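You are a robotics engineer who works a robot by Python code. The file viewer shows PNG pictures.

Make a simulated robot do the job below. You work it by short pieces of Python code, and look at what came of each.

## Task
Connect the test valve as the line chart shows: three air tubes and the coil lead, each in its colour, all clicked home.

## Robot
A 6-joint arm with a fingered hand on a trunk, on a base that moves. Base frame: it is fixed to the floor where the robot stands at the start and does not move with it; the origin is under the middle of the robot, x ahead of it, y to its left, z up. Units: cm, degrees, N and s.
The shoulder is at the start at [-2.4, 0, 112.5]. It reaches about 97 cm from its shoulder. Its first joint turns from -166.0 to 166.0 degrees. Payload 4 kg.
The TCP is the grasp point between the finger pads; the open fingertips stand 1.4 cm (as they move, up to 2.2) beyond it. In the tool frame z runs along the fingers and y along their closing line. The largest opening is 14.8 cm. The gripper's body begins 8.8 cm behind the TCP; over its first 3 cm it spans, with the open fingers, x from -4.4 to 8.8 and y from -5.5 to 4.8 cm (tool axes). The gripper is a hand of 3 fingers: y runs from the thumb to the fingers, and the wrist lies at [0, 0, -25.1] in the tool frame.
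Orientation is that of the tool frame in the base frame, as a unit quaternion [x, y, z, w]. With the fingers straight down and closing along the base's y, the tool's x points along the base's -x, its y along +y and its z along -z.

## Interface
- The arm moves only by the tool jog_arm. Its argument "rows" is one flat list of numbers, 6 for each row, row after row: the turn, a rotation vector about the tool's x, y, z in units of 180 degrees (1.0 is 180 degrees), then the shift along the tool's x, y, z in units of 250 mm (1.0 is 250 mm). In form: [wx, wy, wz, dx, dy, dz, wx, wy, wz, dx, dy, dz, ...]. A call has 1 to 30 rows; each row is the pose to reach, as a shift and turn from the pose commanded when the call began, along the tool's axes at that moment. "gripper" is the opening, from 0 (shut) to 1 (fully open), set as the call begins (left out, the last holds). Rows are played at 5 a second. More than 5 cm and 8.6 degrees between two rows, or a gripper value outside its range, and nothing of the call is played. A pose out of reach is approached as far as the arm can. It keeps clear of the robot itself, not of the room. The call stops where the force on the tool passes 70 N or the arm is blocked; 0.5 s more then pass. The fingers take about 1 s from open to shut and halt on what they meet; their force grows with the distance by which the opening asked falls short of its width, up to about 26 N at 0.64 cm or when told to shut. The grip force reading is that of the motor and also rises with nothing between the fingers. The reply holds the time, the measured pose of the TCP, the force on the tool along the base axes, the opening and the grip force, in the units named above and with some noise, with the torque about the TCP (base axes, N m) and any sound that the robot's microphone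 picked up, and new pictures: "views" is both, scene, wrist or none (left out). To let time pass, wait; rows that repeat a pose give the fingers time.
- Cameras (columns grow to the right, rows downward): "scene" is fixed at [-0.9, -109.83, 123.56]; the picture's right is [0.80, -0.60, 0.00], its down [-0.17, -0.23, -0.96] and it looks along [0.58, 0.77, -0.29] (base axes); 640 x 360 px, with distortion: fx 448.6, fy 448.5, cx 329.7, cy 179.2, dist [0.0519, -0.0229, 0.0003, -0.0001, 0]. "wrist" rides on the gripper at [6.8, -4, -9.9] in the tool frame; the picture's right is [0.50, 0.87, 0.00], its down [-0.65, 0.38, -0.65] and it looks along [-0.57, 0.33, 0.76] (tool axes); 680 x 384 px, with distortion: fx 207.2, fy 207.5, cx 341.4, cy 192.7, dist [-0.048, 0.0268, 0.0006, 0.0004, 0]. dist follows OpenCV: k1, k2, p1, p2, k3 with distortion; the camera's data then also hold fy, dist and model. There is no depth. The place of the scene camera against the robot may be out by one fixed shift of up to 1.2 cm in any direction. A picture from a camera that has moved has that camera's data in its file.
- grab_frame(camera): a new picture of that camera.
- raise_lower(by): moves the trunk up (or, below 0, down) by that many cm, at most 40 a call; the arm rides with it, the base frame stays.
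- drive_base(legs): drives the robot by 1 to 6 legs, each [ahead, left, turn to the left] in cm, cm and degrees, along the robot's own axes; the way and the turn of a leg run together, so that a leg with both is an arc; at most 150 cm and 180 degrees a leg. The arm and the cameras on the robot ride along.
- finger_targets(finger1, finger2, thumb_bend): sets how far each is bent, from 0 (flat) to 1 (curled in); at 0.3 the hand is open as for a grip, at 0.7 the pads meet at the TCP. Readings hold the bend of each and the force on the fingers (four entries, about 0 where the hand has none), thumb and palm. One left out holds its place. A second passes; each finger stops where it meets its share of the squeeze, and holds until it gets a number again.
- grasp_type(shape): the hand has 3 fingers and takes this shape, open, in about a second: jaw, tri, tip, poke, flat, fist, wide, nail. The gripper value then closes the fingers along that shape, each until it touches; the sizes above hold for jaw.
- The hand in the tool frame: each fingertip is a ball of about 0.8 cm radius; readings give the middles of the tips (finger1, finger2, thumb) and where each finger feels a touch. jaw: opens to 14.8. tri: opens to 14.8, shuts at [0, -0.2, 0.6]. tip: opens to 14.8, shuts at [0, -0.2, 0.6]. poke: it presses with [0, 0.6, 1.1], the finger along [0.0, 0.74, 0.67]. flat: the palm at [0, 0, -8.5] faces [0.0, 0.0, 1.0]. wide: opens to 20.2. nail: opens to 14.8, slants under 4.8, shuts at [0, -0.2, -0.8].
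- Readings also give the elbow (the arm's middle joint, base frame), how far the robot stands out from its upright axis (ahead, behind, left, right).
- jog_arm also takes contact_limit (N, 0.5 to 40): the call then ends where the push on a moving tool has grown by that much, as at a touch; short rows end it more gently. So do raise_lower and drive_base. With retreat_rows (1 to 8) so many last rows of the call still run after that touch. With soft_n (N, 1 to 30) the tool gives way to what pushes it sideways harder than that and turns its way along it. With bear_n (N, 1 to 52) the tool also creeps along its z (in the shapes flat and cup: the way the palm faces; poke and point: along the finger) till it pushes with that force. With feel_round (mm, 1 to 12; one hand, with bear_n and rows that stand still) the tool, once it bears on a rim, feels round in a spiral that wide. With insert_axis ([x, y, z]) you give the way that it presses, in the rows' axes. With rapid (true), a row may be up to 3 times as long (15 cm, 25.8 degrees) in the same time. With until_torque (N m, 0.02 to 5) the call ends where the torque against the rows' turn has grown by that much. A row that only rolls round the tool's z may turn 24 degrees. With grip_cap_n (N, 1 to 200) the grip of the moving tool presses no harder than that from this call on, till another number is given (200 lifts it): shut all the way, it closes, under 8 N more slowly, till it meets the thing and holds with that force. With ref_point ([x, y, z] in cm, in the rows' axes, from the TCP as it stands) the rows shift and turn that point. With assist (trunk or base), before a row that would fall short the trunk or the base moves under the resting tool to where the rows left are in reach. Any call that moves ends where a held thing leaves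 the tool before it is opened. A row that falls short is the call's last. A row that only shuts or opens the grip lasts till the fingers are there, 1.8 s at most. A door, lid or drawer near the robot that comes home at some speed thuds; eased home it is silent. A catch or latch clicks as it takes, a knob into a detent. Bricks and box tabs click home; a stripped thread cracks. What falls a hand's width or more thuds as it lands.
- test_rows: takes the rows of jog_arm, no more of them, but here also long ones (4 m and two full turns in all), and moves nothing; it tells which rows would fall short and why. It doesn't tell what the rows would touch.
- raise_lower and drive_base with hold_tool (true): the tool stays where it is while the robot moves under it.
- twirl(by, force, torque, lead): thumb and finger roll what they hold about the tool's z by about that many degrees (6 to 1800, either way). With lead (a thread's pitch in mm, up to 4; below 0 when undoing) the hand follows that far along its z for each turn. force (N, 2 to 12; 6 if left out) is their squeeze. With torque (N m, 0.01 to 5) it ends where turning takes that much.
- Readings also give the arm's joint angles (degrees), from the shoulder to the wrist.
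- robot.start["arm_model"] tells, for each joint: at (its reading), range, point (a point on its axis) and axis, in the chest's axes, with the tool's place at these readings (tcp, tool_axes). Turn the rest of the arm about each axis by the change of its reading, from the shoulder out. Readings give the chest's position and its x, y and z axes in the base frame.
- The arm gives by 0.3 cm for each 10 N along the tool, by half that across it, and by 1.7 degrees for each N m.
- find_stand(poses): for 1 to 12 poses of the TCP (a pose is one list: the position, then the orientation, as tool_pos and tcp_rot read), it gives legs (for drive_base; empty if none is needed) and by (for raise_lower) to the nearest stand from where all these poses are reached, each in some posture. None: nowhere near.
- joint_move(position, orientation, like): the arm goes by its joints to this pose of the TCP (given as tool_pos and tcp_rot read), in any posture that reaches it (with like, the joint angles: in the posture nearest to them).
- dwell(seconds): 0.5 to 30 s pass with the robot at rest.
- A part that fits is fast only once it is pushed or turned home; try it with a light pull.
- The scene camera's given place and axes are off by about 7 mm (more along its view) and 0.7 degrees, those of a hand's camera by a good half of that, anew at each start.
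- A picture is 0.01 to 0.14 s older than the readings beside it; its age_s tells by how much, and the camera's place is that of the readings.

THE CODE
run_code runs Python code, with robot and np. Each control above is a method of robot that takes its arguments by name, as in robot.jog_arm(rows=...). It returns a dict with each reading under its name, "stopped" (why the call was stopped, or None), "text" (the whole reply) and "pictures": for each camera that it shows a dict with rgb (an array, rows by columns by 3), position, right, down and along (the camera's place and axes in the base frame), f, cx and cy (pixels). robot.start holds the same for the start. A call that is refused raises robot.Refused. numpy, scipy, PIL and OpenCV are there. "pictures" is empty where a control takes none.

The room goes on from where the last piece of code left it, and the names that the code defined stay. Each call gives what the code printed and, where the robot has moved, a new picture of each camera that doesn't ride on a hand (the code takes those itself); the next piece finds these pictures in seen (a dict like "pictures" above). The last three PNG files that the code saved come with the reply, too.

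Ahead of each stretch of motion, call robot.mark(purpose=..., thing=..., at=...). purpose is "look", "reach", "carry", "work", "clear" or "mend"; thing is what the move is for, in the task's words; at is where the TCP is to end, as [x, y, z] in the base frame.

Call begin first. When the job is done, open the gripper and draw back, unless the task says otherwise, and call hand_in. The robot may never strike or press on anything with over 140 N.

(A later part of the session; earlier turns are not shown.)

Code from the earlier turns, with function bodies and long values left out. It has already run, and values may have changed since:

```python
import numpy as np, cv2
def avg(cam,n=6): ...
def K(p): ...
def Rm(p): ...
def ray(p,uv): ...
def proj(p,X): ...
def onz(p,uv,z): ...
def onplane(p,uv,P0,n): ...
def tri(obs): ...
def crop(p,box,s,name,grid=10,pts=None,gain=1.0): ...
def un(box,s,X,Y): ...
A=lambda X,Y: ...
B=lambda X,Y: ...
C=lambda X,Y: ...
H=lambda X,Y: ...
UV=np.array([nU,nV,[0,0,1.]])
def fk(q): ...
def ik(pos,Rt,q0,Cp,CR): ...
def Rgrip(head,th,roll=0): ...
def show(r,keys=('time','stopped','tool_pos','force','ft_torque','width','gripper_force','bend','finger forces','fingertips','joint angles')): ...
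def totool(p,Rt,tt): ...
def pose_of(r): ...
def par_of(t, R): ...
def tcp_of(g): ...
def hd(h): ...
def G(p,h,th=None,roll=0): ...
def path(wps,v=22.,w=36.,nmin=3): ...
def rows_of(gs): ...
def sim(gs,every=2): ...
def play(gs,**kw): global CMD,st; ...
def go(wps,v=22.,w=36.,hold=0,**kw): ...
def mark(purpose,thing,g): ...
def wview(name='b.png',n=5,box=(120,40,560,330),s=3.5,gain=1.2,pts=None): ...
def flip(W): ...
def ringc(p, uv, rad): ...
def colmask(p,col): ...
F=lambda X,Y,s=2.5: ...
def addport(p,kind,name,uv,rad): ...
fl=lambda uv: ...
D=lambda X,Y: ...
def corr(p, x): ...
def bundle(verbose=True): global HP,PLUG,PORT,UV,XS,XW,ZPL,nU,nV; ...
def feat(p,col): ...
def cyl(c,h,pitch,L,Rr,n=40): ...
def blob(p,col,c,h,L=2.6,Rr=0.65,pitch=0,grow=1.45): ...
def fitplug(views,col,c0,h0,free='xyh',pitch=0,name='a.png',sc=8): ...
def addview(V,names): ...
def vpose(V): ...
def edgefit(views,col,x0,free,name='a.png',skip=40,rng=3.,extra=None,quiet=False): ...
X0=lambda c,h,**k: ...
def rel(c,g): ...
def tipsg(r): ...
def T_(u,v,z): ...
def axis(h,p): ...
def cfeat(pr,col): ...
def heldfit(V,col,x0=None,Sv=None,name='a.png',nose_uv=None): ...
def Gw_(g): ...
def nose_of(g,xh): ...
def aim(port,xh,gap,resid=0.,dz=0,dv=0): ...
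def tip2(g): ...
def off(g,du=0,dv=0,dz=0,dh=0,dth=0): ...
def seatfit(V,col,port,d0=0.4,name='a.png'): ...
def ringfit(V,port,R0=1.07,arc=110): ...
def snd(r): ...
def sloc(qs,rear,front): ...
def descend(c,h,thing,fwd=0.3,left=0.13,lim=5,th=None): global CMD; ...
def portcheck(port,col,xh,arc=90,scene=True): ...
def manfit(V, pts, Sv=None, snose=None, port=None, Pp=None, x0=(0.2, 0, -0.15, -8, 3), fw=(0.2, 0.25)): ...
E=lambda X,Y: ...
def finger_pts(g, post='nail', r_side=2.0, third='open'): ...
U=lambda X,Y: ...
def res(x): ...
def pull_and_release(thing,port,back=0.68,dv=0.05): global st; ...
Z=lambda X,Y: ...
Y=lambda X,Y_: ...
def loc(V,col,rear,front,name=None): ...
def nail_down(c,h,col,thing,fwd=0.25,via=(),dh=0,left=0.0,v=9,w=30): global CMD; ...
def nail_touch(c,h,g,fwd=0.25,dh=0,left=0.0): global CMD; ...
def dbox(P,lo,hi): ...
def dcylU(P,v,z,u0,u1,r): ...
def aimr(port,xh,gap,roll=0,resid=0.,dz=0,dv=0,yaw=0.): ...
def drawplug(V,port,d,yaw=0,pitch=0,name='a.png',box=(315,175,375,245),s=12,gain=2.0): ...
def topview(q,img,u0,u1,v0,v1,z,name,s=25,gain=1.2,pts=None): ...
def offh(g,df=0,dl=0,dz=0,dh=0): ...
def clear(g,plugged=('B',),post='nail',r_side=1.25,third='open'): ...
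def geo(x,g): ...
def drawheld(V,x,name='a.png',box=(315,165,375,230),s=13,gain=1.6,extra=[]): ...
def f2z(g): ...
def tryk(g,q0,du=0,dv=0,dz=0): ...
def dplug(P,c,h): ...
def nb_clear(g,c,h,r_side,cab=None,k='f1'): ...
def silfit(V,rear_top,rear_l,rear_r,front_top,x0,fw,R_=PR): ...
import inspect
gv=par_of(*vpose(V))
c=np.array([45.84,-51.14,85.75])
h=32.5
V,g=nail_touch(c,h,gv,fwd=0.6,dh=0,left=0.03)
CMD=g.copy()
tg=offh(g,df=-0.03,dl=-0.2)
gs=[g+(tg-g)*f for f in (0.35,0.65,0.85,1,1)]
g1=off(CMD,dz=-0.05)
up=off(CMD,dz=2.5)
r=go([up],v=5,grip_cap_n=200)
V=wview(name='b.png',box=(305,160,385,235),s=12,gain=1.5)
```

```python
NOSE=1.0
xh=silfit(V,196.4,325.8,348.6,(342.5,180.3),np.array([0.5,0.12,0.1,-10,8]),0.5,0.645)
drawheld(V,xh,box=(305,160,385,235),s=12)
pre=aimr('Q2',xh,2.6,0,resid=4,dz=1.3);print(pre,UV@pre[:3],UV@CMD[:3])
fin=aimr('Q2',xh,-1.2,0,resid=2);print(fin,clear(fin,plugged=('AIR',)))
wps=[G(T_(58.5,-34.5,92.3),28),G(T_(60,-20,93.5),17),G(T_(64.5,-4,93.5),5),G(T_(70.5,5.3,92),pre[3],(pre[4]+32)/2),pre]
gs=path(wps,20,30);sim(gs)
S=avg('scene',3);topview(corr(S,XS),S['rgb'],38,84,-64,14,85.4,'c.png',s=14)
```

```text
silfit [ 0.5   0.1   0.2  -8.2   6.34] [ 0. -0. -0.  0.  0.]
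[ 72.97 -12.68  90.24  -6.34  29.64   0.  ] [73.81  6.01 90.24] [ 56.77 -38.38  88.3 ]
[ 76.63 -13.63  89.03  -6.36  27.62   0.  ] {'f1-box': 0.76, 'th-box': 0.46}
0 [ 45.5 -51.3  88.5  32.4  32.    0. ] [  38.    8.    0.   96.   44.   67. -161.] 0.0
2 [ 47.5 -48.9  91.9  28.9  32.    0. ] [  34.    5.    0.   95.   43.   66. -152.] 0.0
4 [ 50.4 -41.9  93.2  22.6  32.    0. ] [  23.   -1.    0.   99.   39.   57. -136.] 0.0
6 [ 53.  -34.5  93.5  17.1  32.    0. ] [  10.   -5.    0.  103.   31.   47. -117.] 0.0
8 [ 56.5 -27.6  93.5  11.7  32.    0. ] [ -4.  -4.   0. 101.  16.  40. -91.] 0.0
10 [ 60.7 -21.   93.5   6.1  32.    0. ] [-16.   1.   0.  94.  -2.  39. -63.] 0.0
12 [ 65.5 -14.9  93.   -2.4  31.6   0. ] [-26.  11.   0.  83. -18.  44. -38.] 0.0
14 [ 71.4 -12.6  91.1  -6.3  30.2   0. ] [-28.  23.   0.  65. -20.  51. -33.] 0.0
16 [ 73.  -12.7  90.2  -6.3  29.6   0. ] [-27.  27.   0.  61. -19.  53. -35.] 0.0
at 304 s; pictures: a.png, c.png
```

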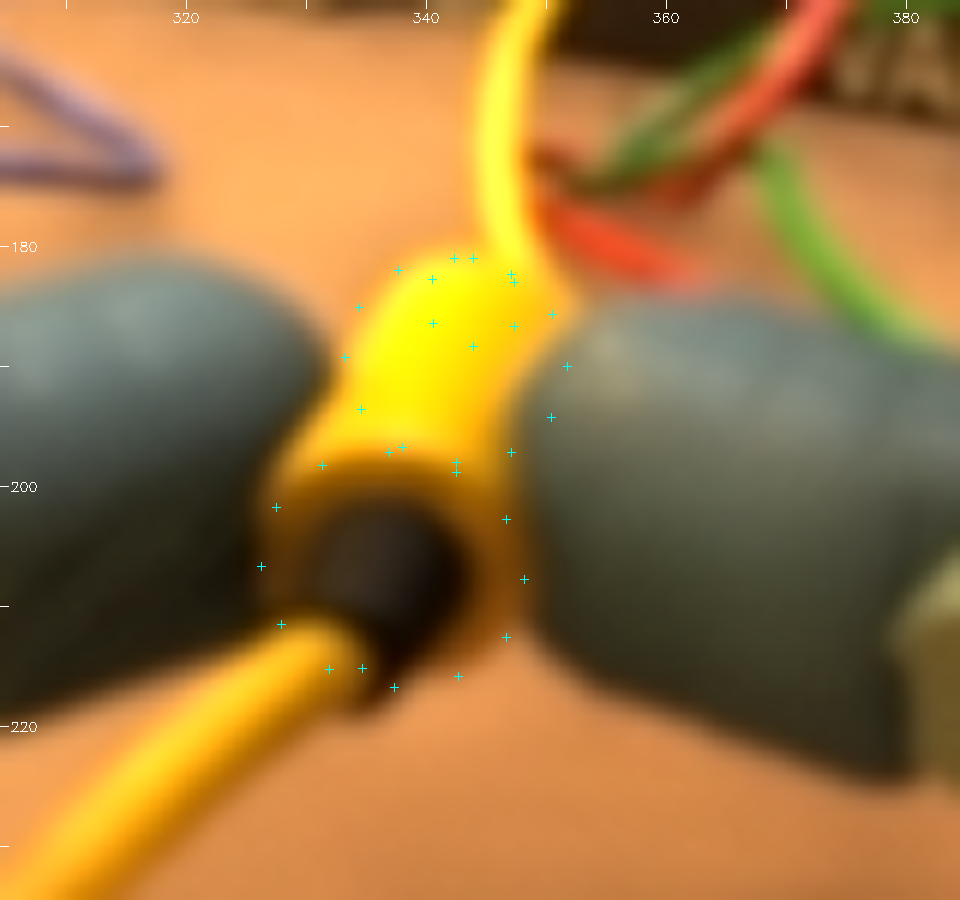

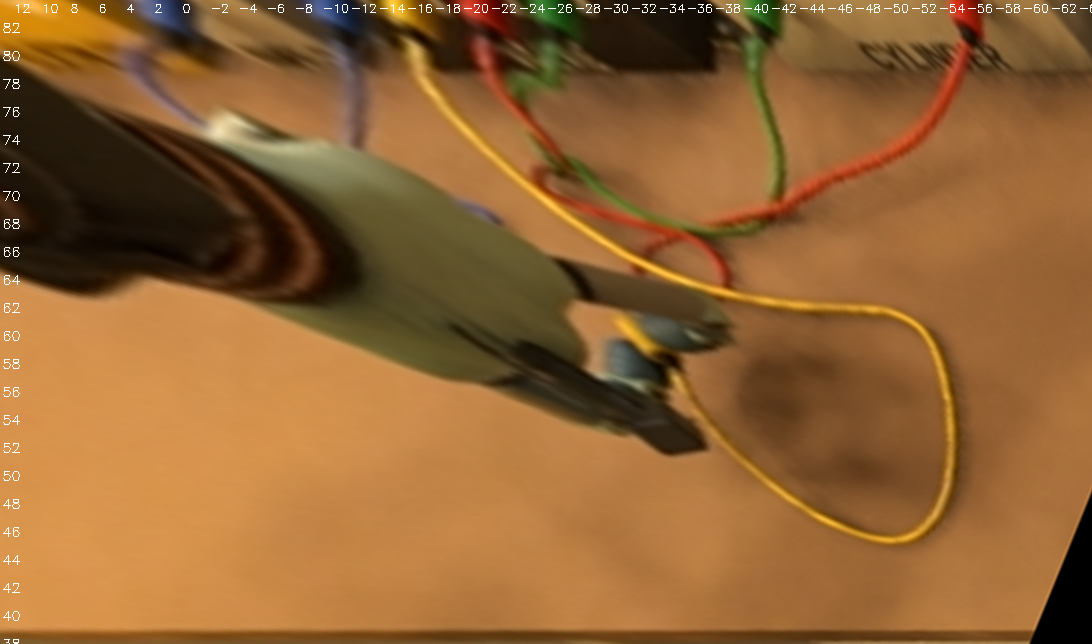

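```python
r=robot.finger_targets(finger2=0);st=r;print(r['bend'],r['finger forces'])
mark('carry','yellow coil lead plug to Q2',pre)
gs=path(wps,18,28)
r=play(gs);print(r['bend'],tipsg(r))
V=wview(name='b.png',box=(270,110,420,240),s=7,gain=1.2,pts=None);print(par_of(*vpose(V)))
```

```text
[0.73, 0.17, 0.6] [16.4, 0.0, 0.1, 0.0, 15.0, 0.0]
cmd [ 72.97 -12.68  90.24  -6.34  29.64   0.  ] meas [ 72.93 -12.96  90.14  -6.62  29.76   0.24]
time: 309.7 | stopped: None | force: [-0.1, 0.0, -0.8] | ft_torque: [0.01, -0.05, 0.01] | finger forces: [14.8, 0.2, 0.1, 0.1, 14.5, 0.1] | fingertips: [[0.88, 0.95, -0.94], [-8.55, 4.92, -0.62], [0.04, -1.11, -1.06]] | joint angles: [-26.8, 26.4, 0.0, 61.0, -18.6, 52.3, -34.7]
{'touch': [[0.7, 0.31, -0.6], None, [0.25, -0.66, -0.88]], "joints allow a turn about the tool's z of": [200.0, -130.0]}
[0.73, 0.16, 0.97] [[ 0.28  1.26  0.34]
 [-0.04 -0.94  0.28]]
[ 73.03 -13.03  90.12  -6.51  29.78   0.21]
at 310 s; pictures: scene, b.png
```

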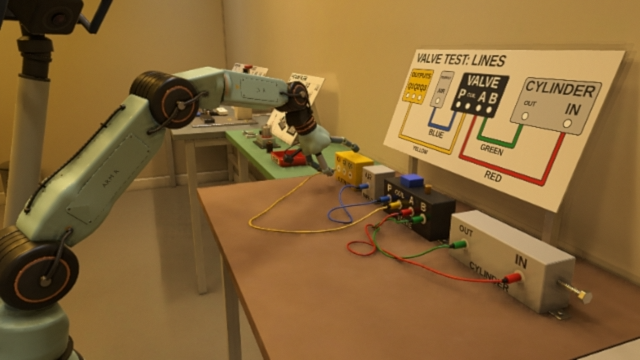

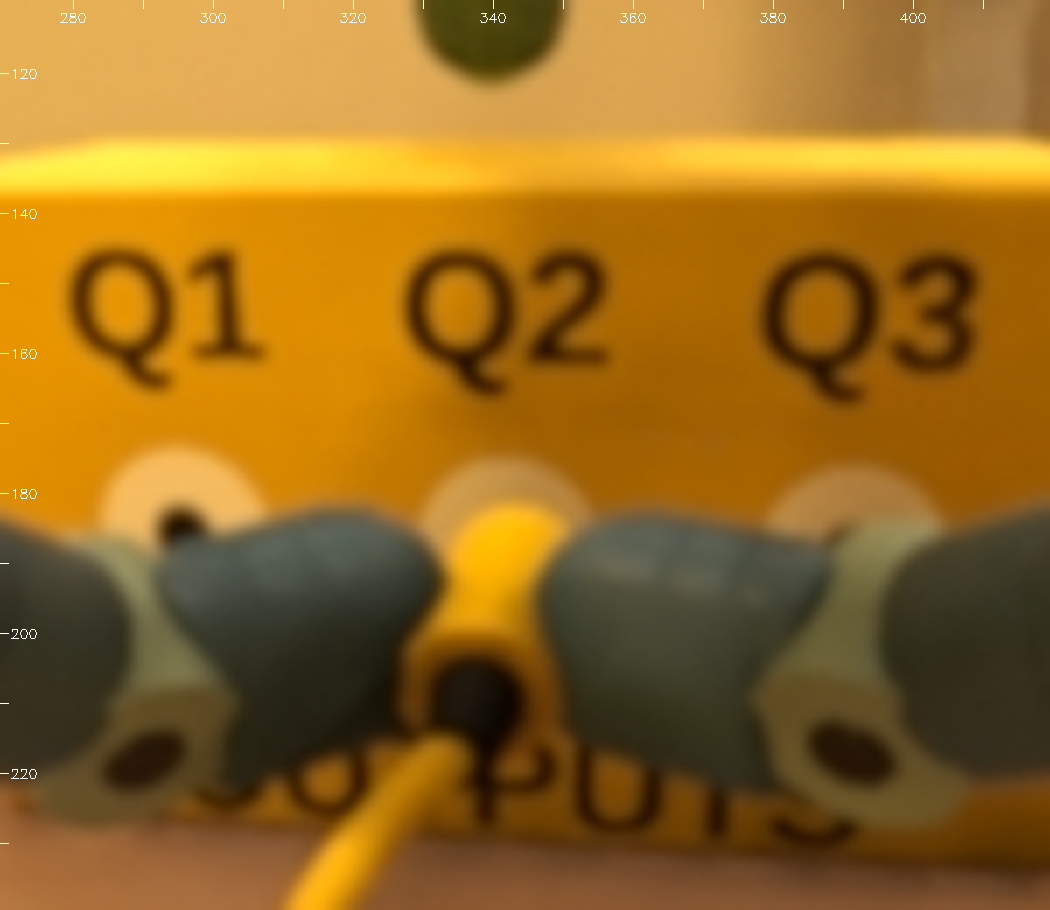

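```python
Pq=ringfit(V,'Q2',arc=60);ringfit(V,'Q1',arc=80);ringfit(V,'Q3',arc=60)
crop(V,(305,160,385,235),12,'b.png',gain=1.5)
print(st['bend'],st['fingertips'])
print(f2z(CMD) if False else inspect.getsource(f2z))
```

```text
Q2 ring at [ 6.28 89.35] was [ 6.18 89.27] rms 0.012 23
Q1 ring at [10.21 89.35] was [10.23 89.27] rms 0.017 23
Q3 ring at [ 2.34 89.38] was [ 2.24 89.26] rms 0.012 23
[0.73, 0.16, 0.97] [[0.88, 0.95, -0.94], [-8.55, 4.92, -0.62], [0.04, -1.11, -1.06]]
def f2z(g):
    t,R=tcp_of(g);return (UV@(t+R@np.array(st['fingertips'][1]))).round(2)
at 310 s; pictures: b.png
```

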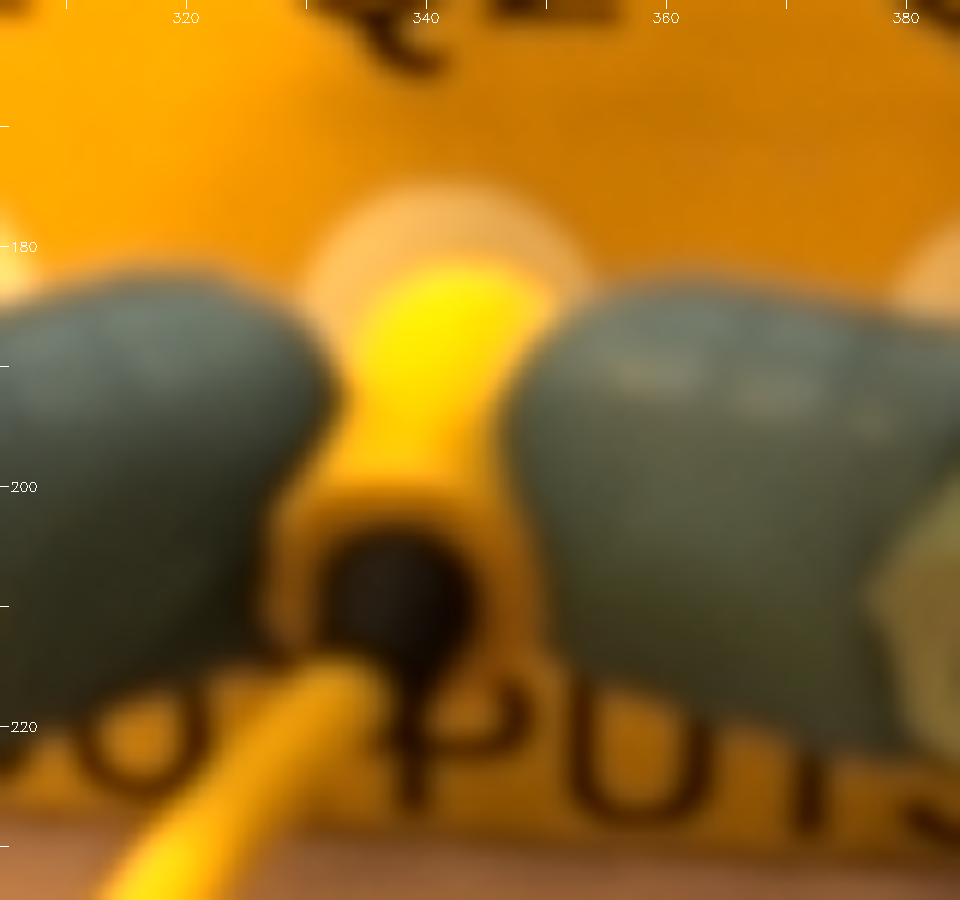

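```python
xh=silfit(V,199.9,326.6,349.6,(342.7,181.4),xh,0.5,0.645)
drawheld(V,xh,box=(305,160,385,235),s=12)
PORT['Q2']=Pq
gv=par_of(*vpose(V));offs=CMD-gv;print(offs)
g1=aimr('Q2',xh,0.35,0,resid=2,dz=0.05);fin=aimr('Q2',xh,-1.2,0,resid=2);print(g1,fin,clear(fin,plugged=('AIR',)),f2z(CMD),f2z(g1),f2z(fin))
```

```text
silfit [ 0.5   0.06  0.08 -7.39  9.36] [ 0. -0. -0.  0.  0.]
[-0.06  0.35  0.12  0.17 -0.14 -0.21]
[ 75.17 -13.1   89.31  -7.22  24.58   0.  ] [ 76.67 -13.49  89.26  -7.22  24.58   0.  ] {'f1-box': 0.74, 'th-box': 0.47} [82.99  7.31 95.3 ] [85.66  7.37 93.54] [87.21  7.37 93.49]
at 310 s; pictures: a.png
```

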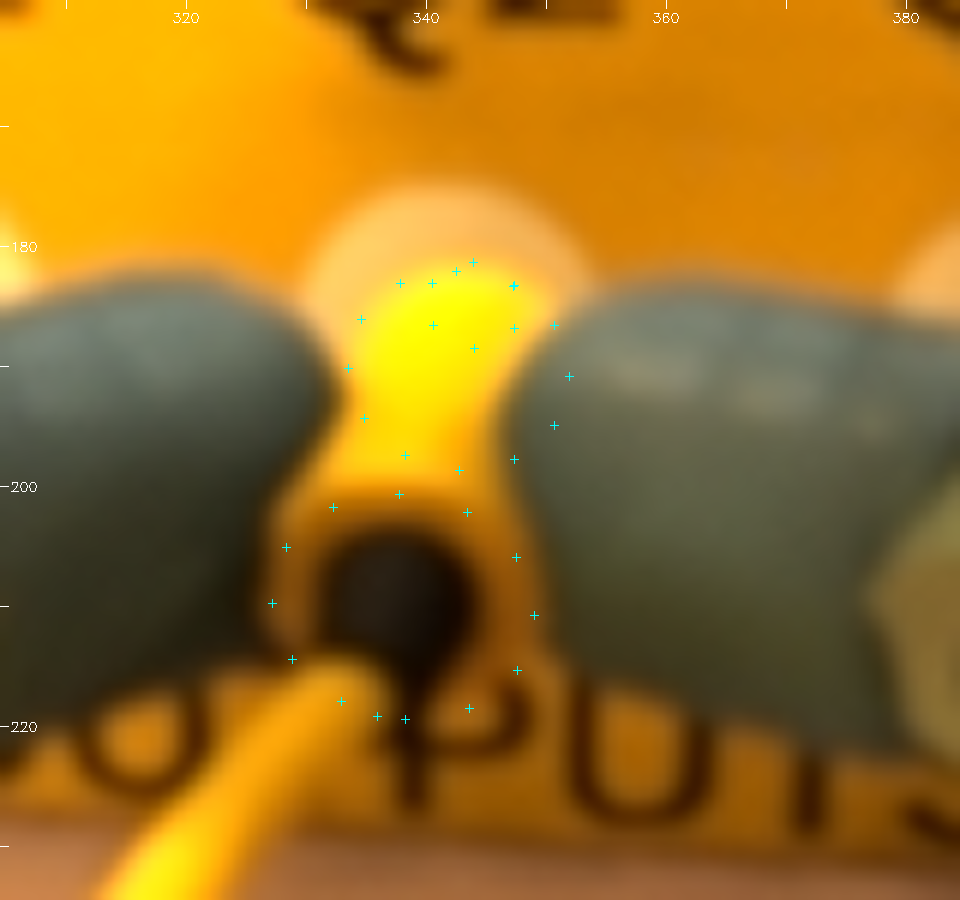

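```python
r=robot.finger_targets(finger2=0);st=r;print(r['bend'],r['finger forces'],r['fingertips'],f2z(g1),f2z(fin))
o=offs*0.7;o[3:]=0
g1=aimr('Q2',xh,0.35,0,resid=2.5,dz=0.05);gm=aimr('Q2',xh,1.3,0,resid=3,dz=0.3)
mark('carry','yellow coil lead plug to Q2',g1)
r=go([gm+o,g1+o],v=3.5,w=12,contact_limit=4);print(r['bend'],tipsg(r))
V=wview(name='b.png',box=(305,160,385,235),s=12,gain=1.5);gv=par_of(*vpose(V));print(gv,g1-gv)
Pq2=ringfit(V,'Q2',arc=60)
```

```text
[0.73, 0.04, 1.0] [15.3, 0.0, 0.1, 0.0, 14.7, 0.1] [[0.88, 0.95, -0.94], [-9.58, 5.59, -1.24], [0.04, -1.11, -1.06]] [86.5   7.54 94.61] [88.05  7.54 94.56]
cmd [ 75.13 -12.85  89.37  -7.21  25.08   0.  ] meas [ 75.32 -13.02  89.39  -7.17  25.61   0.14]
time: 312.6 | stopped: None | force: [0.0, -0.5, -0.7] | ft_torque: [0.03, 0.0, 0.0] | finger forces: [15.1, 0.0, 0.0, 0.0, 14.7, 0.0] | fingertips: [[0.88, 0.95, -0.94], [-9.65, 5.6, -1.37], [0.04, -1.11, -1.06]] | joint angles: [-25.9, 35.5, 0.0, 44.2, -15.0, 63.7, -38.6]
{'touch': [[0.77, 0.23, -0.5], None, [0.31, -0.7, -0.88]], "joints allow a turn about the tool's z of": [210.0, -130.0]}
[0.73, 0.04, 1.0] [[ 0.28  1.26  0.34]
 [-0.04 -0.94  0.28]]
[ 75.37 -12.97  89.4   -7.19  25.45   0.05] [-0.2  -0.13 -0.12 -0.02 -0.36 -0.05]
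Q2 ring at [ 6.41 89.34] was [ 6.28 89.35] rms 0.012 23
at 313 s; pictures: scene, b.png
```

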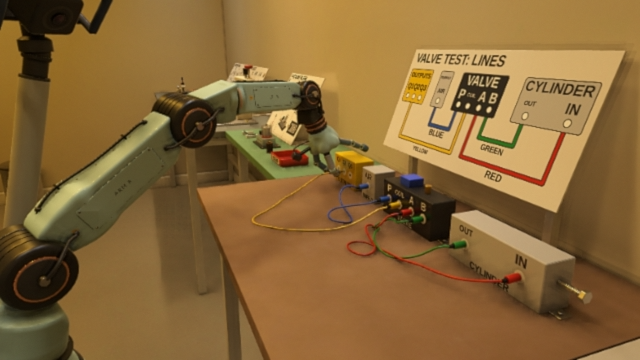

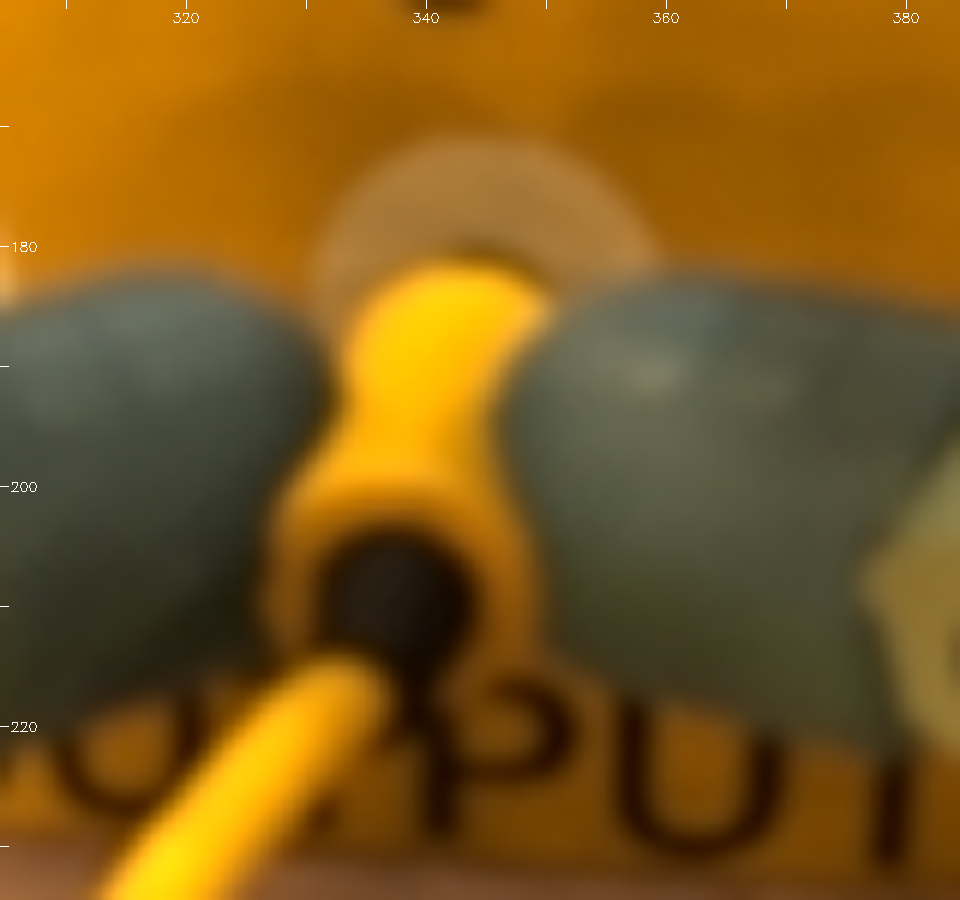

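```python
xh=silfit(V,199.9,326.6,349.6,(342.5,181.3),xh,0.5,0.645)
n,a=nose_of(gv,xh);print('nose-port',UV@(n-Pq2),'axis',UV@a)
q=corr(V,XW);print(proj(q,np.array([Pq2,n])))
drawheld(V,xh,box=(305,160,385,235),s=12,extra=[Pq2])
```

```text
silfit [ 0.5   0.07  0.09 -7.08  9.51] [-0.  0.  0.  0.  0.]
nose-port [-0.19  0.06  0.2 ] axis [1.   0.01 0.05]
[[345.05 185.55]
 [343.9  183.89]]
at 313 s; pictures: a.png
```

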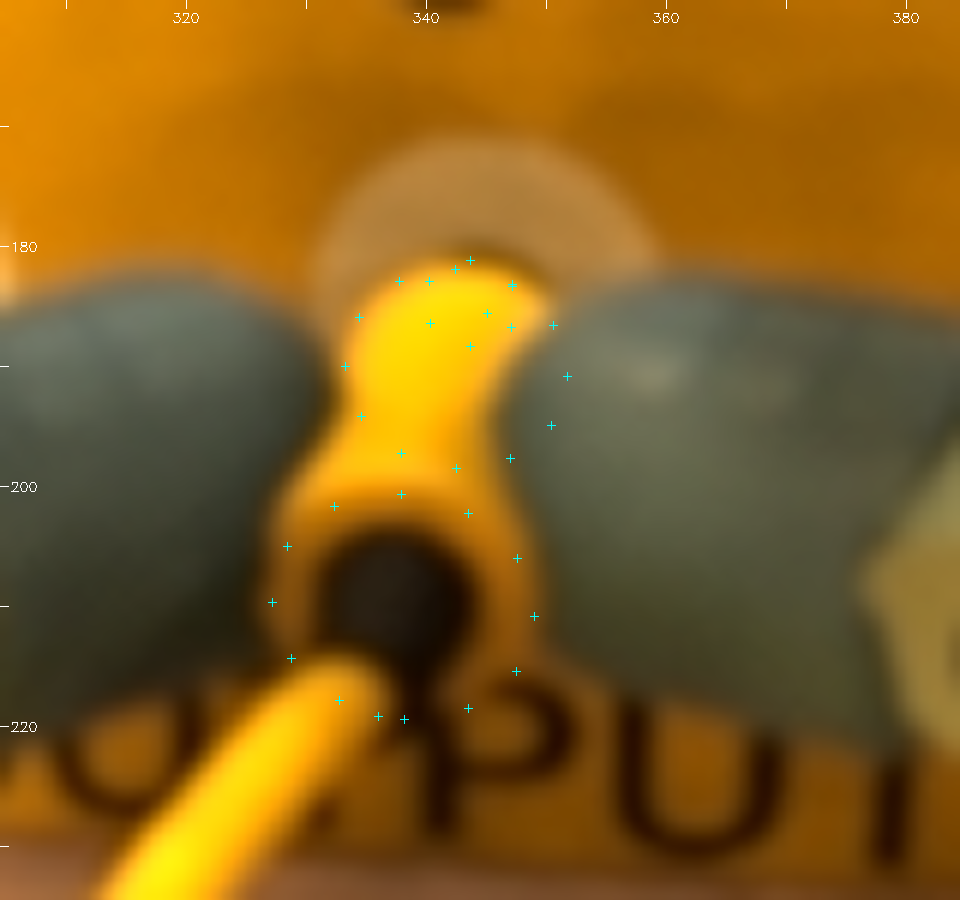

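```python
g0=CMD.copy()
mark('work','yellow coil lead plug into Q2',off(g0,2.0,0.2,0,-8))
gs=[off(g0,0.03,-0.03,-0.1),off(g0,0.15,-0.04,-0.14),off(g0,0.4,-0.03,-0.14),off(g0,0.65,0.0,-0.13,-0.7)]
r=play(gs,contact_limit=7);print(snd(r),tipsg(r))
V=wview(name='b.png',box=(305,160,385,235),s=12,gain=1.5);gv=par_of(*vpose(V));print(gv,UV@gv[:3])
Pq3=ringfit(V,'Q2',arc=60)
```

```text
cmd [ 75.76 -13.02  89.24  -7.91  25.08   0.  ] meas [ 75.88 -13.16  89.07  -7.75  25.35   0.2 ]
time: 313.7 | stopped: None | force: [-2.3, 0.4, 0.2] | ft_torque: [0.01, -0.02, -0.02] | finger forces: [14.6, 0.1, 0.0, 0.1, 14.6, 0.0] | fingertips: [[0.88, 0.95, -0.94], [-9.65, 5.6, -1.37], [0.04, -1.11, -1.06]] | joint angles: [-25.7, 37.2, 0.0, 41.2, -14.9, 65.0, -38.6]
{'touch': [[0.78, 0.27, -0.62], None, [0.34, -0.67, -0.94]], "joints allow a turn about the tool's z of": [210.0, -130.0]}
[] [[ 0.28  1.26  0.34]
 [-0.04 -0.94  0.28]]
[ 75.88 -13.18  89.12  -7.71  25.35   0.15] [76.76  6.25 89.12]
Q2 ring at [ 6.29 89.24] was [ 6.28 89.35] rms 0.009 23
at 314 s; pictures: scene, b.png
```

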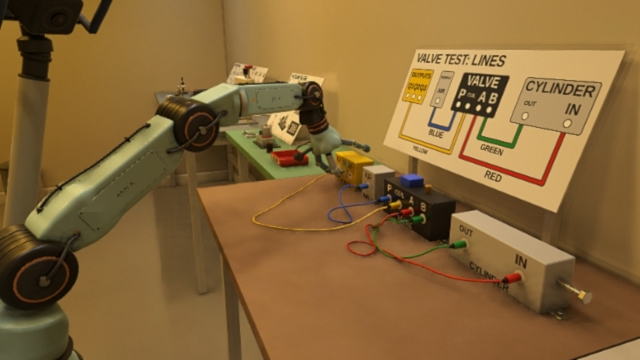

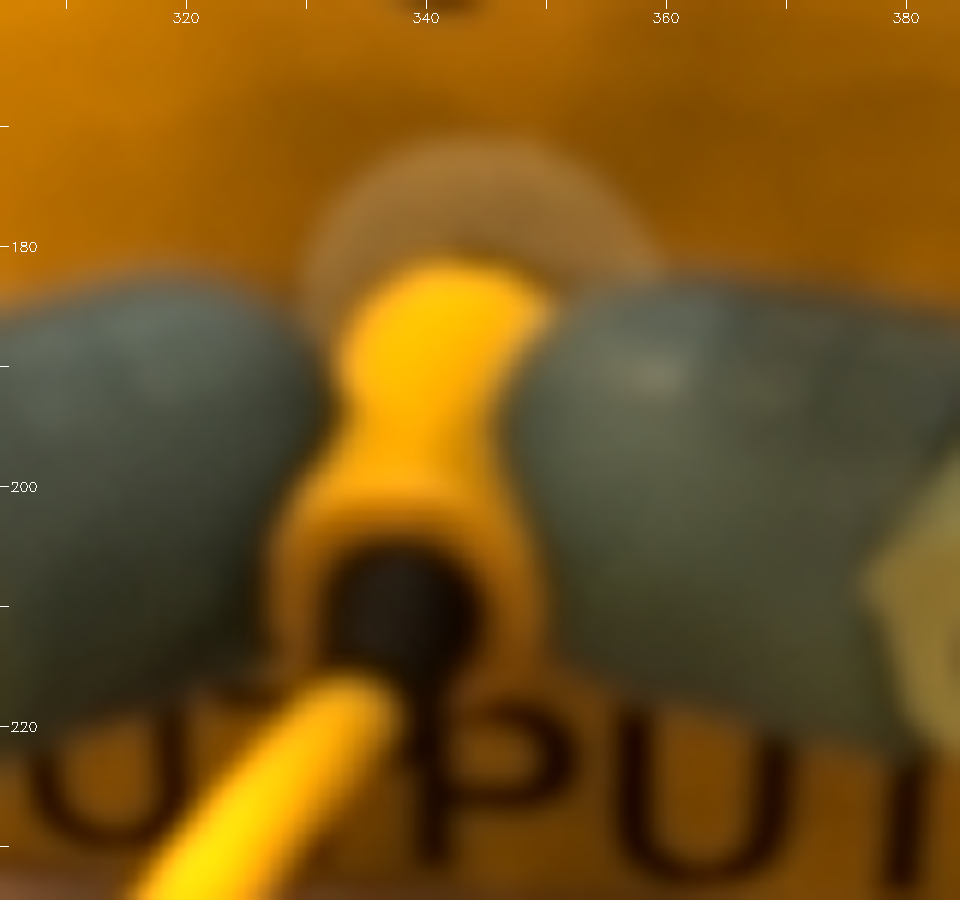

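```python
xh2=silfit(V,200.9,326.8,349.8,(341.9,181.3),xh,0.5,0.645)
n,a=nose_of(gv,xh2);print('nose-port',UV@(n-Pq3),'axis',UV@a, 'F',UV@np.array(st['force']))
c_,a_,l_,w_=geo(xh2,gv);print('front',UV@(c_+1.2*a_-Pq3),'rear',UV@(c_-1.2*a_-Pq3))
```

```text
silfit [ 0.5   0.08  0.07 -5.88 10.88] [ 0. -0. -0.  0.  0.]
nose-port [0.34 0.14 0.05] axis [1.   0.02 0.07] F [-2.33 -0.19  0.2 ]
front [-0.65  0.13 -0.02] rear [-3.05  0.08 -0.2 ]
at 314 s; pictures: none, as the robot has not moved
```

```python
rowsI=[(0.9,0.0,-0.09,-1.8),(1.15,0.04,-0.05,-3.2),(1.4,0.09,-0.01,-4.6),(1.65,0.14,0.02,-5.9),(1.9,0.18,0.04,-7.0),(2.1,0.2,0.05,-7.7),(2.2,0.2,0.05,-8)]
r=play([off(g0,*x) for x in rowsI],contact_limit=19);print(snd(r),tipsg(r),UV@np.array(r['force']))
V=wview(name='b.png',box=(305,160,385,235),s=12,gain=1.8);gv=par_of(*vpose(V));print(gv,UV@gv[:3])
```

```text
cmd [ 77.31 -13.21  89.42 -15.21  25.08   0.  ] meas [ 77.18 -13.37  89.43 -15.25  25.18   0.24]
time: 315.4 | stopped: None | force: [-12.7, 2.4, 0.1] | ft_torque: [0.0, -0.04, -0.04] | finger forces: [14.5, 0.1, 0.0, 0.0, 16.0, 0.1] | fingertips: [[1.34, 0.42, -0.84], [-9.65, 5.6, -1.37], [0.03, -1.29, -0.98]] | joint angles: [-26.3, 45.8, 0.0, 24.1, -17.2, 74.8, -32.9]
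{'touch': [[1.04, -0.09, -0.67], None, [0.36, -0.96, -0.7]], "joints allow a turn about the tool's z of": [200.0, -140.0], 'heard': 'snap'}
['heard: snap'] [[-0.23  1.03 -0.1 ]
 [-0.07 -1.1   0.17]] [-12.9   -0.86   0.1 ]
[ 77.08 -13.47  89.41 -15.05  25.12   0.22] [77.99  6.27 89.41]
at 315 s; pictures: scene, b.png
```

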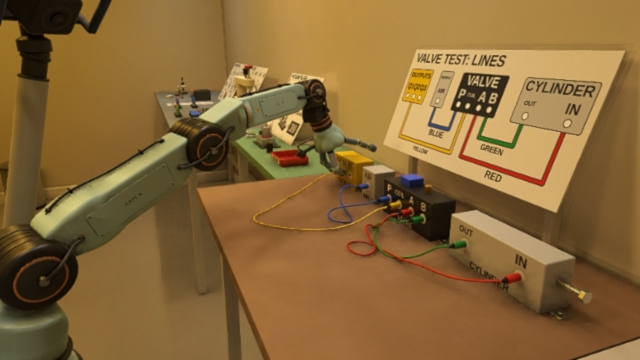

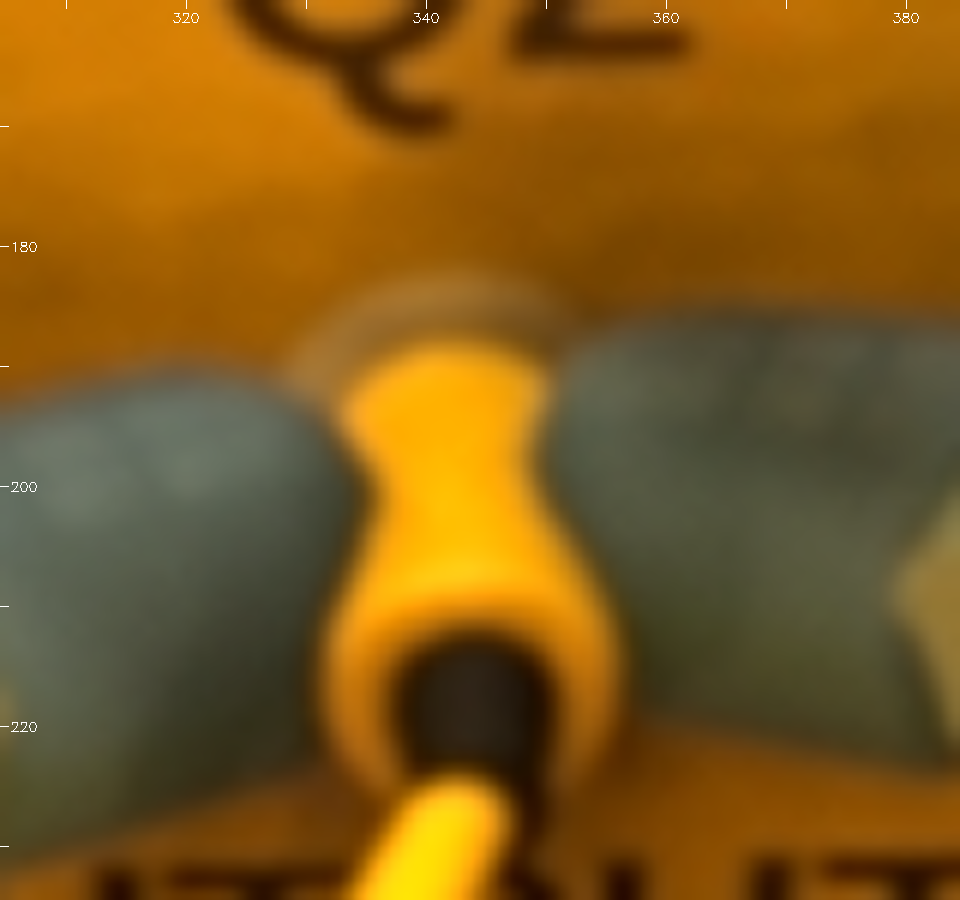

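```python
g2=CMD.copy()
mark('work','light pull on yellow plug in Q2',off(g2,-0.7))
r=play([off(g2,-x) for x in (0.2,0.4,0.56,0.66,0.66)]);print(snd(r),tipsg(r),UV@np.array(r['force']))
V=wview(name='b.png',box=(305,160,385,235),s=12,gain=1.8);gv=par_of(*vpose(V));print(gv,UV@gv[:3])
PORT['Q2']=ringfit(V,'Q2',arc=50)
drawplug(V,'Q2',0,box=(305,160,385,235))
```

```text
cmd [ 76.67 -13.05  89.42 -15.21  25.08   0.  ] meas [ 76.87 -13.39  89.45 -15.05  25.31   0.18]
time: 316.5 | stopped: None | force: [1.6, -0.9, 1.9] | ft_torque: [-0.02, 0.01, 0.01] | finger forces: [14.6, 0.1, 0.0, 0.0, 17.1, 0.1] | fingertips: [[1.19, 0.62, -0.93], [-9.65, 5.6, -1.37], [-0.01, -1.22, -1.11]] | joint angles: [-26.4, 43.1, 0.0, 29.6, -17.7, 72.1, -32.0]
{'touch': [[0.95, 0.08, -0.75], None, [0.37, -0.81, -0.72]], "joints allow a turn about the tool's z of": [200.0, -140.0]}
[] [[-0.09  1.13  0.1 ]
 [-0.08 -1.06  0.32]] [ 1.77 -0.47  1.9 ]
[ 76.94 -13.4   89.46 -15.18  25.26   0.12] [77.85  6.3  89.46]
Q2 ring at [ 6.32 89.4 ] was [ 6.28 89.35] rms 0.008 18
at 317 s; pictures: scene, b.png, a.png
```

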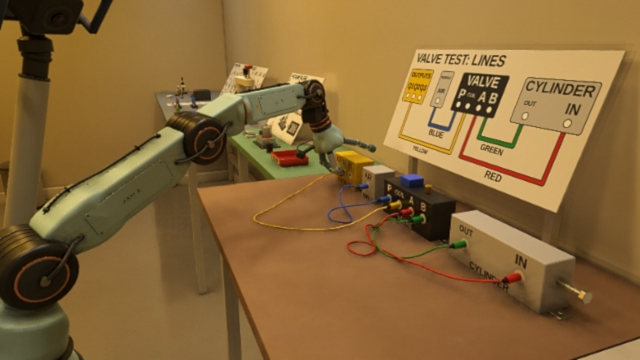

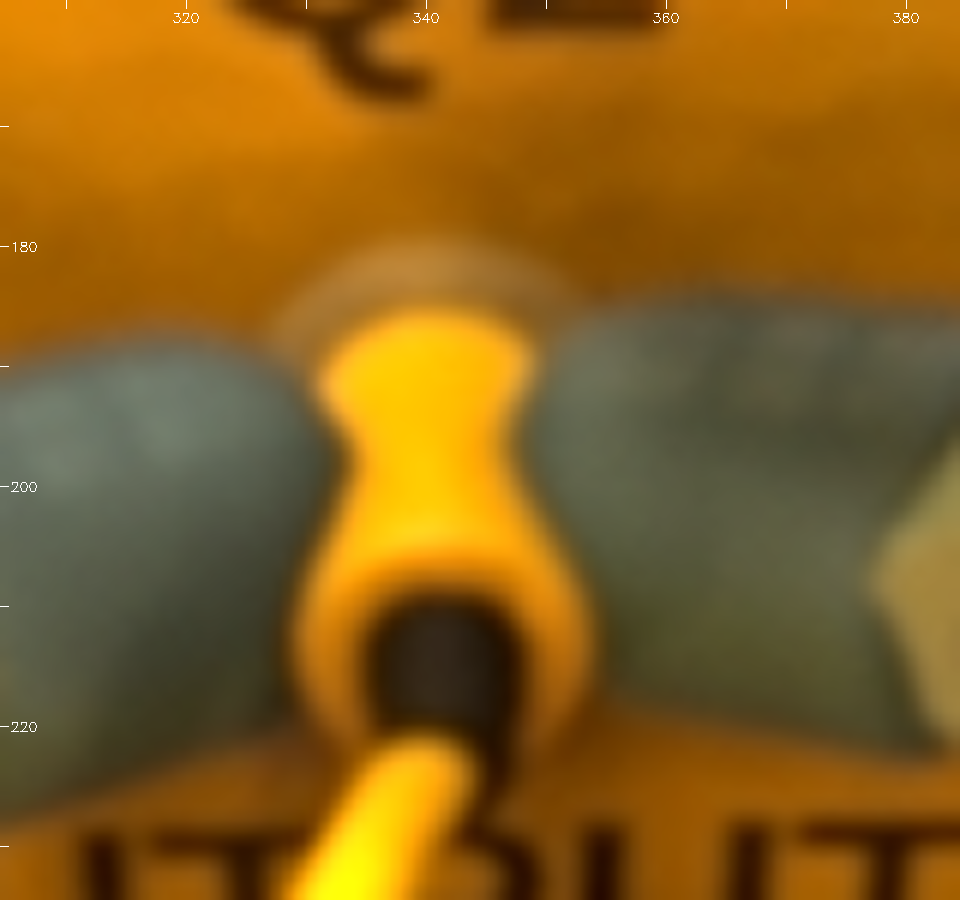

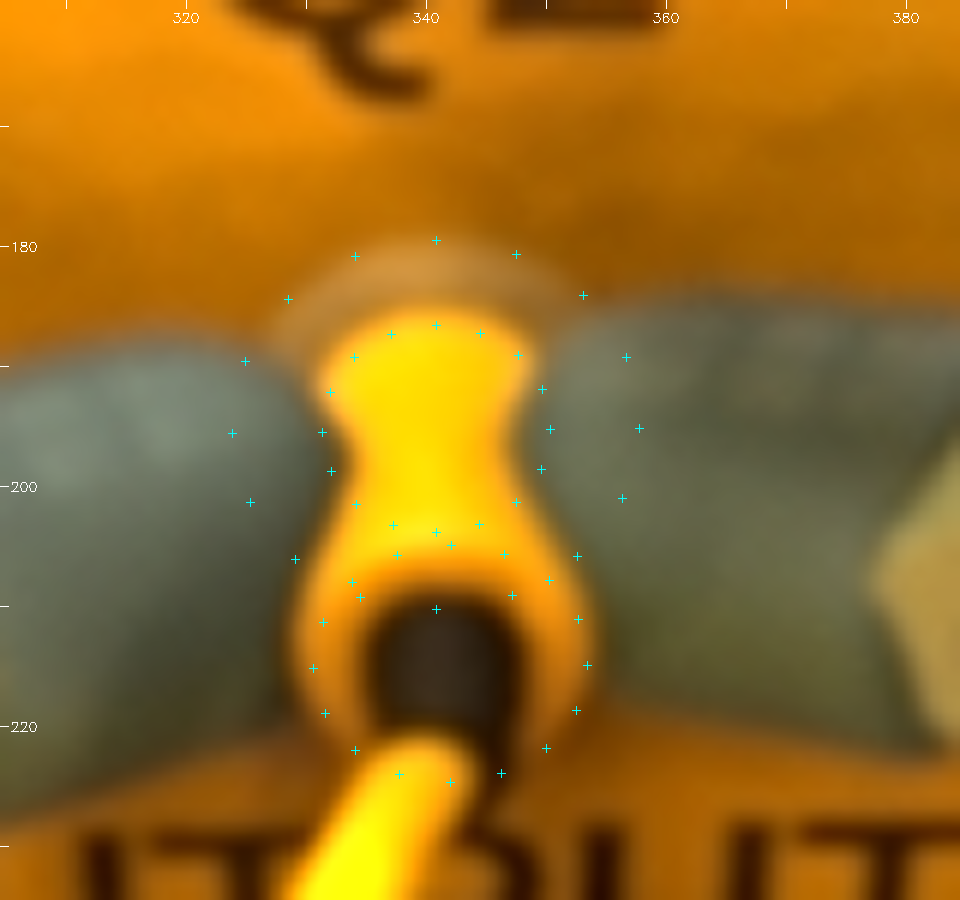

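```python
r=play([off(g2,-x) for x in (0.78,0.86,0.86)]);print(snd(r),tipsg(r),UV@np.array(r['force']),r.get('mean force'))
V=wview(name='b.png',box=(305,160,385,235),s=12,gain=1.8);gv=par_of(*vpose(V));print(gv,UV@gv[:3])
PORT['Q2']=ringfit(V,'Q2',arc=50)
drawplug(V,'Q2',0,box=(305,160,385,235))
```

```text
cmd [ 76.48 -12.99  89.42 -15.21  25.08   0.  ] meas [ 76.87 -13.29  89.26 -15.07  25.3    0.07]
time: 317.2 | stopped: None | force: [3.5, -3.7, 0.7] | ft_torque: [0.01, 0.04, 0.05] | finger forces: [14.1, 0.0, 0.0, 0.0, 16.9, 0.0] | fingertips: [[1.25, 0.62, -0.85], [-9.65, 5.6, -1.37], [-0.01, -1.22, -1.11]] | joint angles: [-26.5, 42.8, 0.0, 30.2, -17.8, 71.8, -31.8]
{'touch': [[1.04, 0.18, -0.57], None, [0.34, -0.8, -0.77]], "joints allow a turn about the tool's z of": [200.0, -140.0]}
[] [[-0.09  1.16  0.  ]
 [-0.08 -1.06  0.32]] [ 4.32 -2.71  0.7 ] None
[ 76.77 -13.41  89.35 -15.13  25.13   0.15] [77.69  6.25 89.35]
Q2 ring at [ 6.22 89.3 ] was [ 6.32 89.4 ] rms 0.011 23
at 317 s; pictures: scene, b.png, a.png
```

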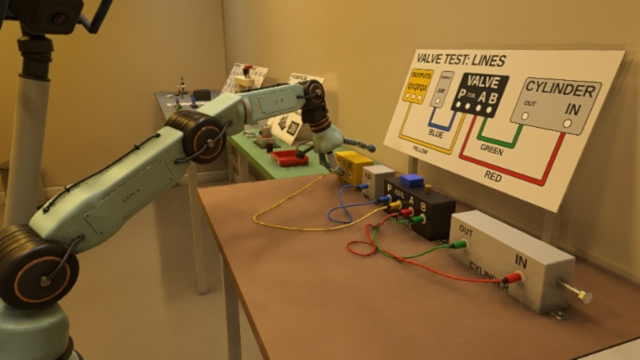

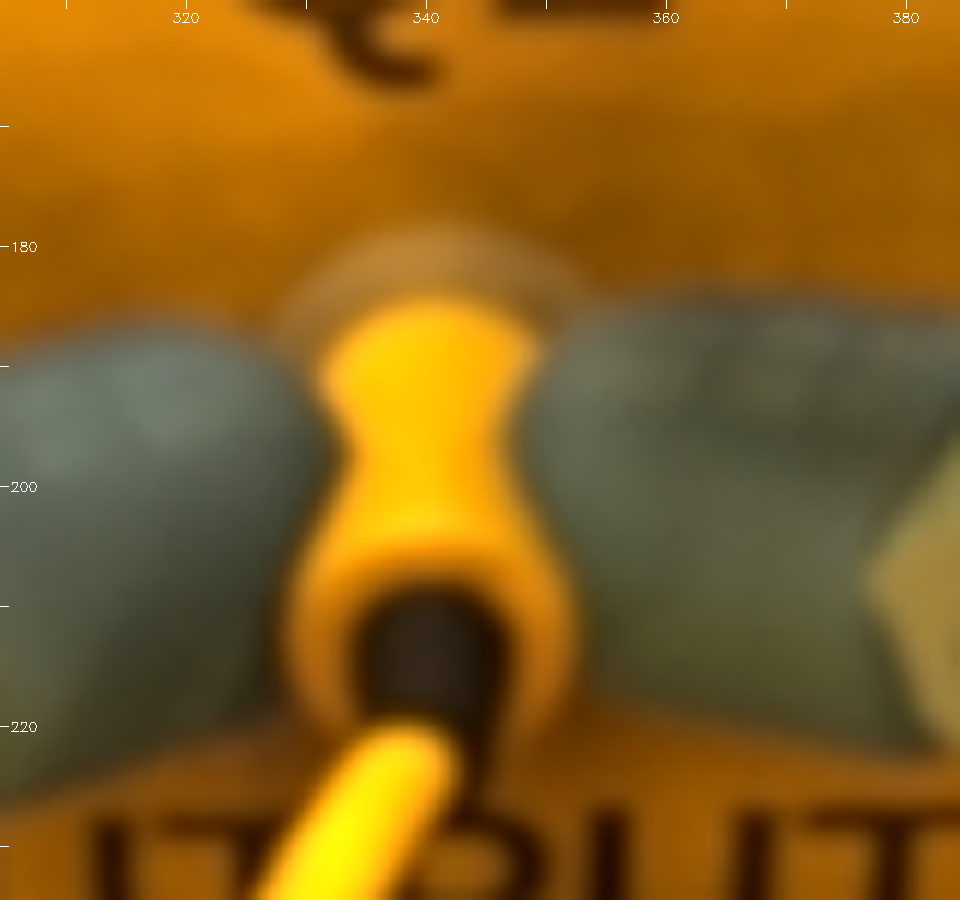

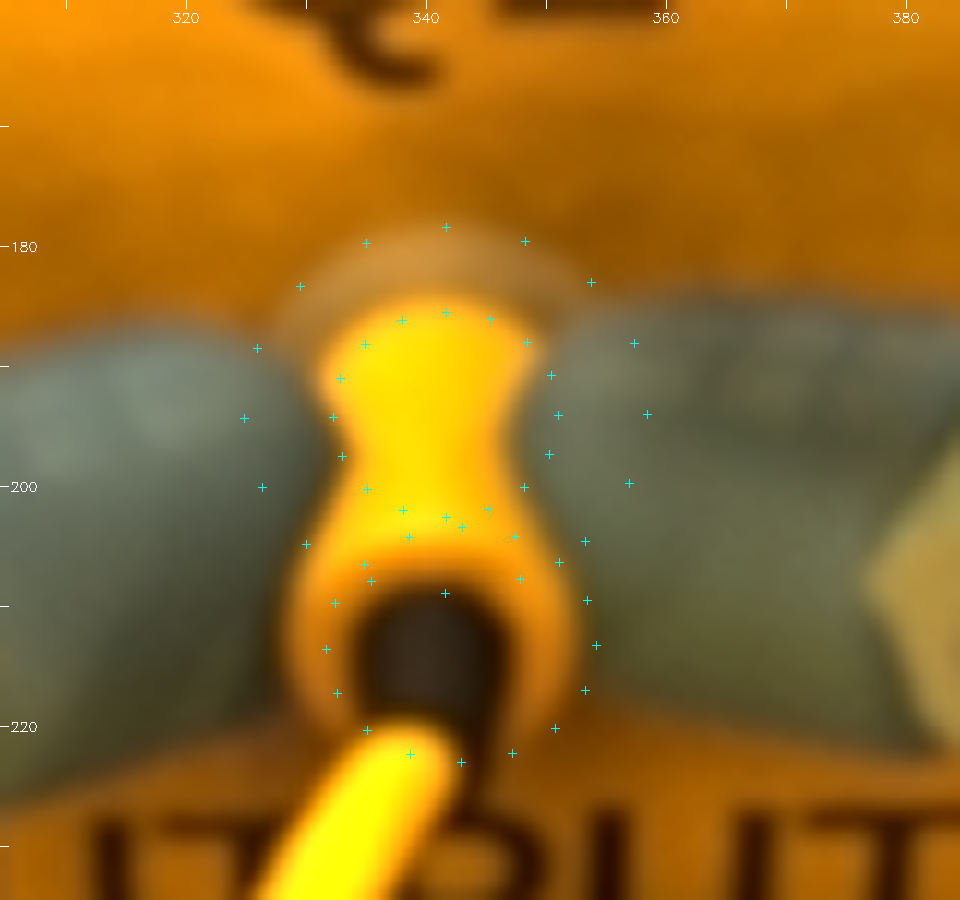

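```python
print(st['bend'])
end=G(T_(58,-10,103),-14.5,28)
mark('clear','yellow coil lead plug',end)
r=robot.finger_targets(finger1=0.56,thumb_bend=0.62);st=r;show(r)
V=wview(name='b.png',box=(290,150,400,245),s=9,gain=1.6);gv=par_of(*vpose(V));print(gv,UV@gv[:3])
wps=[off(CMD,-0.6,0,2.5),G(T_(72,5,95.5),-15,26),G(T_(64,-2,100.5),-14.7,27.5),end]
gs=path(wps,18,30);sim(gs,1);print([f2z(g) for g in gs[:6]])
```

```text
[0.73, 0.04, 1.0]
time: 318.5 | stopped: None | tool_pos: [77.62, -13.53, 88.84] | force: [-0.3, -0.5, -0.1] | ft_torque: [0.01, 0.02, 0.01] | width: 2.9 | gripper_force: 0.1 | bend: [0.62, 0.04, 0.62] | finger forces: [0.0, 0.0, 0.1, 0.0, 0.0, 0.1] | fingertips: [[2.19, 1.3, 0.02], [-9.65, 5.6, -1.37], [0.04, -2.4, 0.56]] | joint angles: [-26.6, 42.4, 0.0, 31.1, -17.8, 71.4, -31.5]
{'mean force': [0.65, -0.73, 0.25]}
[ 76.79 -13.05  89.3  -15.07  25.13   0.19] [77.61  6.61 89.3 ]
0 [ 76.5 -13.   89.6 -15.2  25.1   0. ] [-27.  42.   0.  31. -18.  72. -31.] 0.0
1 [ 76.2 -12.9  90.9 -15.2  25.1   0. ] [-27.  43.   0.  28. -18.  75. -32.] 0.0
2 [ 75.  -12.9  93.1 -15.2  25.2   0. ] [-28.  39.   0.  32. -18.  74. -31.] 0.0
3 [ 72.2 -13.1  94.8 -15.1  25.8   0. ] [-28.  30.   0.  46. -20.  69. -29.] 0.0
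4 [ 69.4 -13.5  96.4 -14.9  26.3   0. ] [-29.  23.   0.  55. -21.  67. -27.] 0.0
5 [ 66.8 -14.7  97.9 -14.9  26.7   0. ] [-29.  17.   0.  63. -21.  65. -27.] 0.0
6 [ 64.2 -16.2  99.3 -14.8  27.2   0. ] [-28.  12.   0.  69. -21.  63. -27.] 0.0
7 [ 61.7 -17.8 100.4 -14.7  27.5   0. ] [-27.   7.   0.  75. -20.  62. -28.] 0.0
8 [ 59.1 -19.6 101.4 -14.6  27.7   0. ] [-25.   2.   0.  80. -19.  61. -30.] 0.0
9 [ 56.6 -21.5 102.2 -14.6  27.9   0. ] [-23.  -3.   0.  85. -18.  60. -32.] 0.0
10 [ 54.7 -23.2 102.8 -14.5  28.    0. ] [-21.  -6.   0.  88. -17.  59. -35.] 0.0
11 [ 53.8 -24.1 103.  -14.5  28.    0. ] [-20.  -8.   0.  90. -16.  59. -36.] 0.0
12 [ 53.6 -24.2 103.  -14.5  28.    0. ] [-19.  -8.   0.  90. -15.  59. -37.] 0.0
[array([87.77,  6.49, 95.17]), array([87.54,  6.53, 96.43]), array([86.27,  6.21, 98.66]), array([ 83.62,   5.36, 100.45]), array([ 80.99,   4.25, 102.18]), array([ 78.67,   2.5 , 103.79])]
at 318 s; pictures: scene, b.png
```

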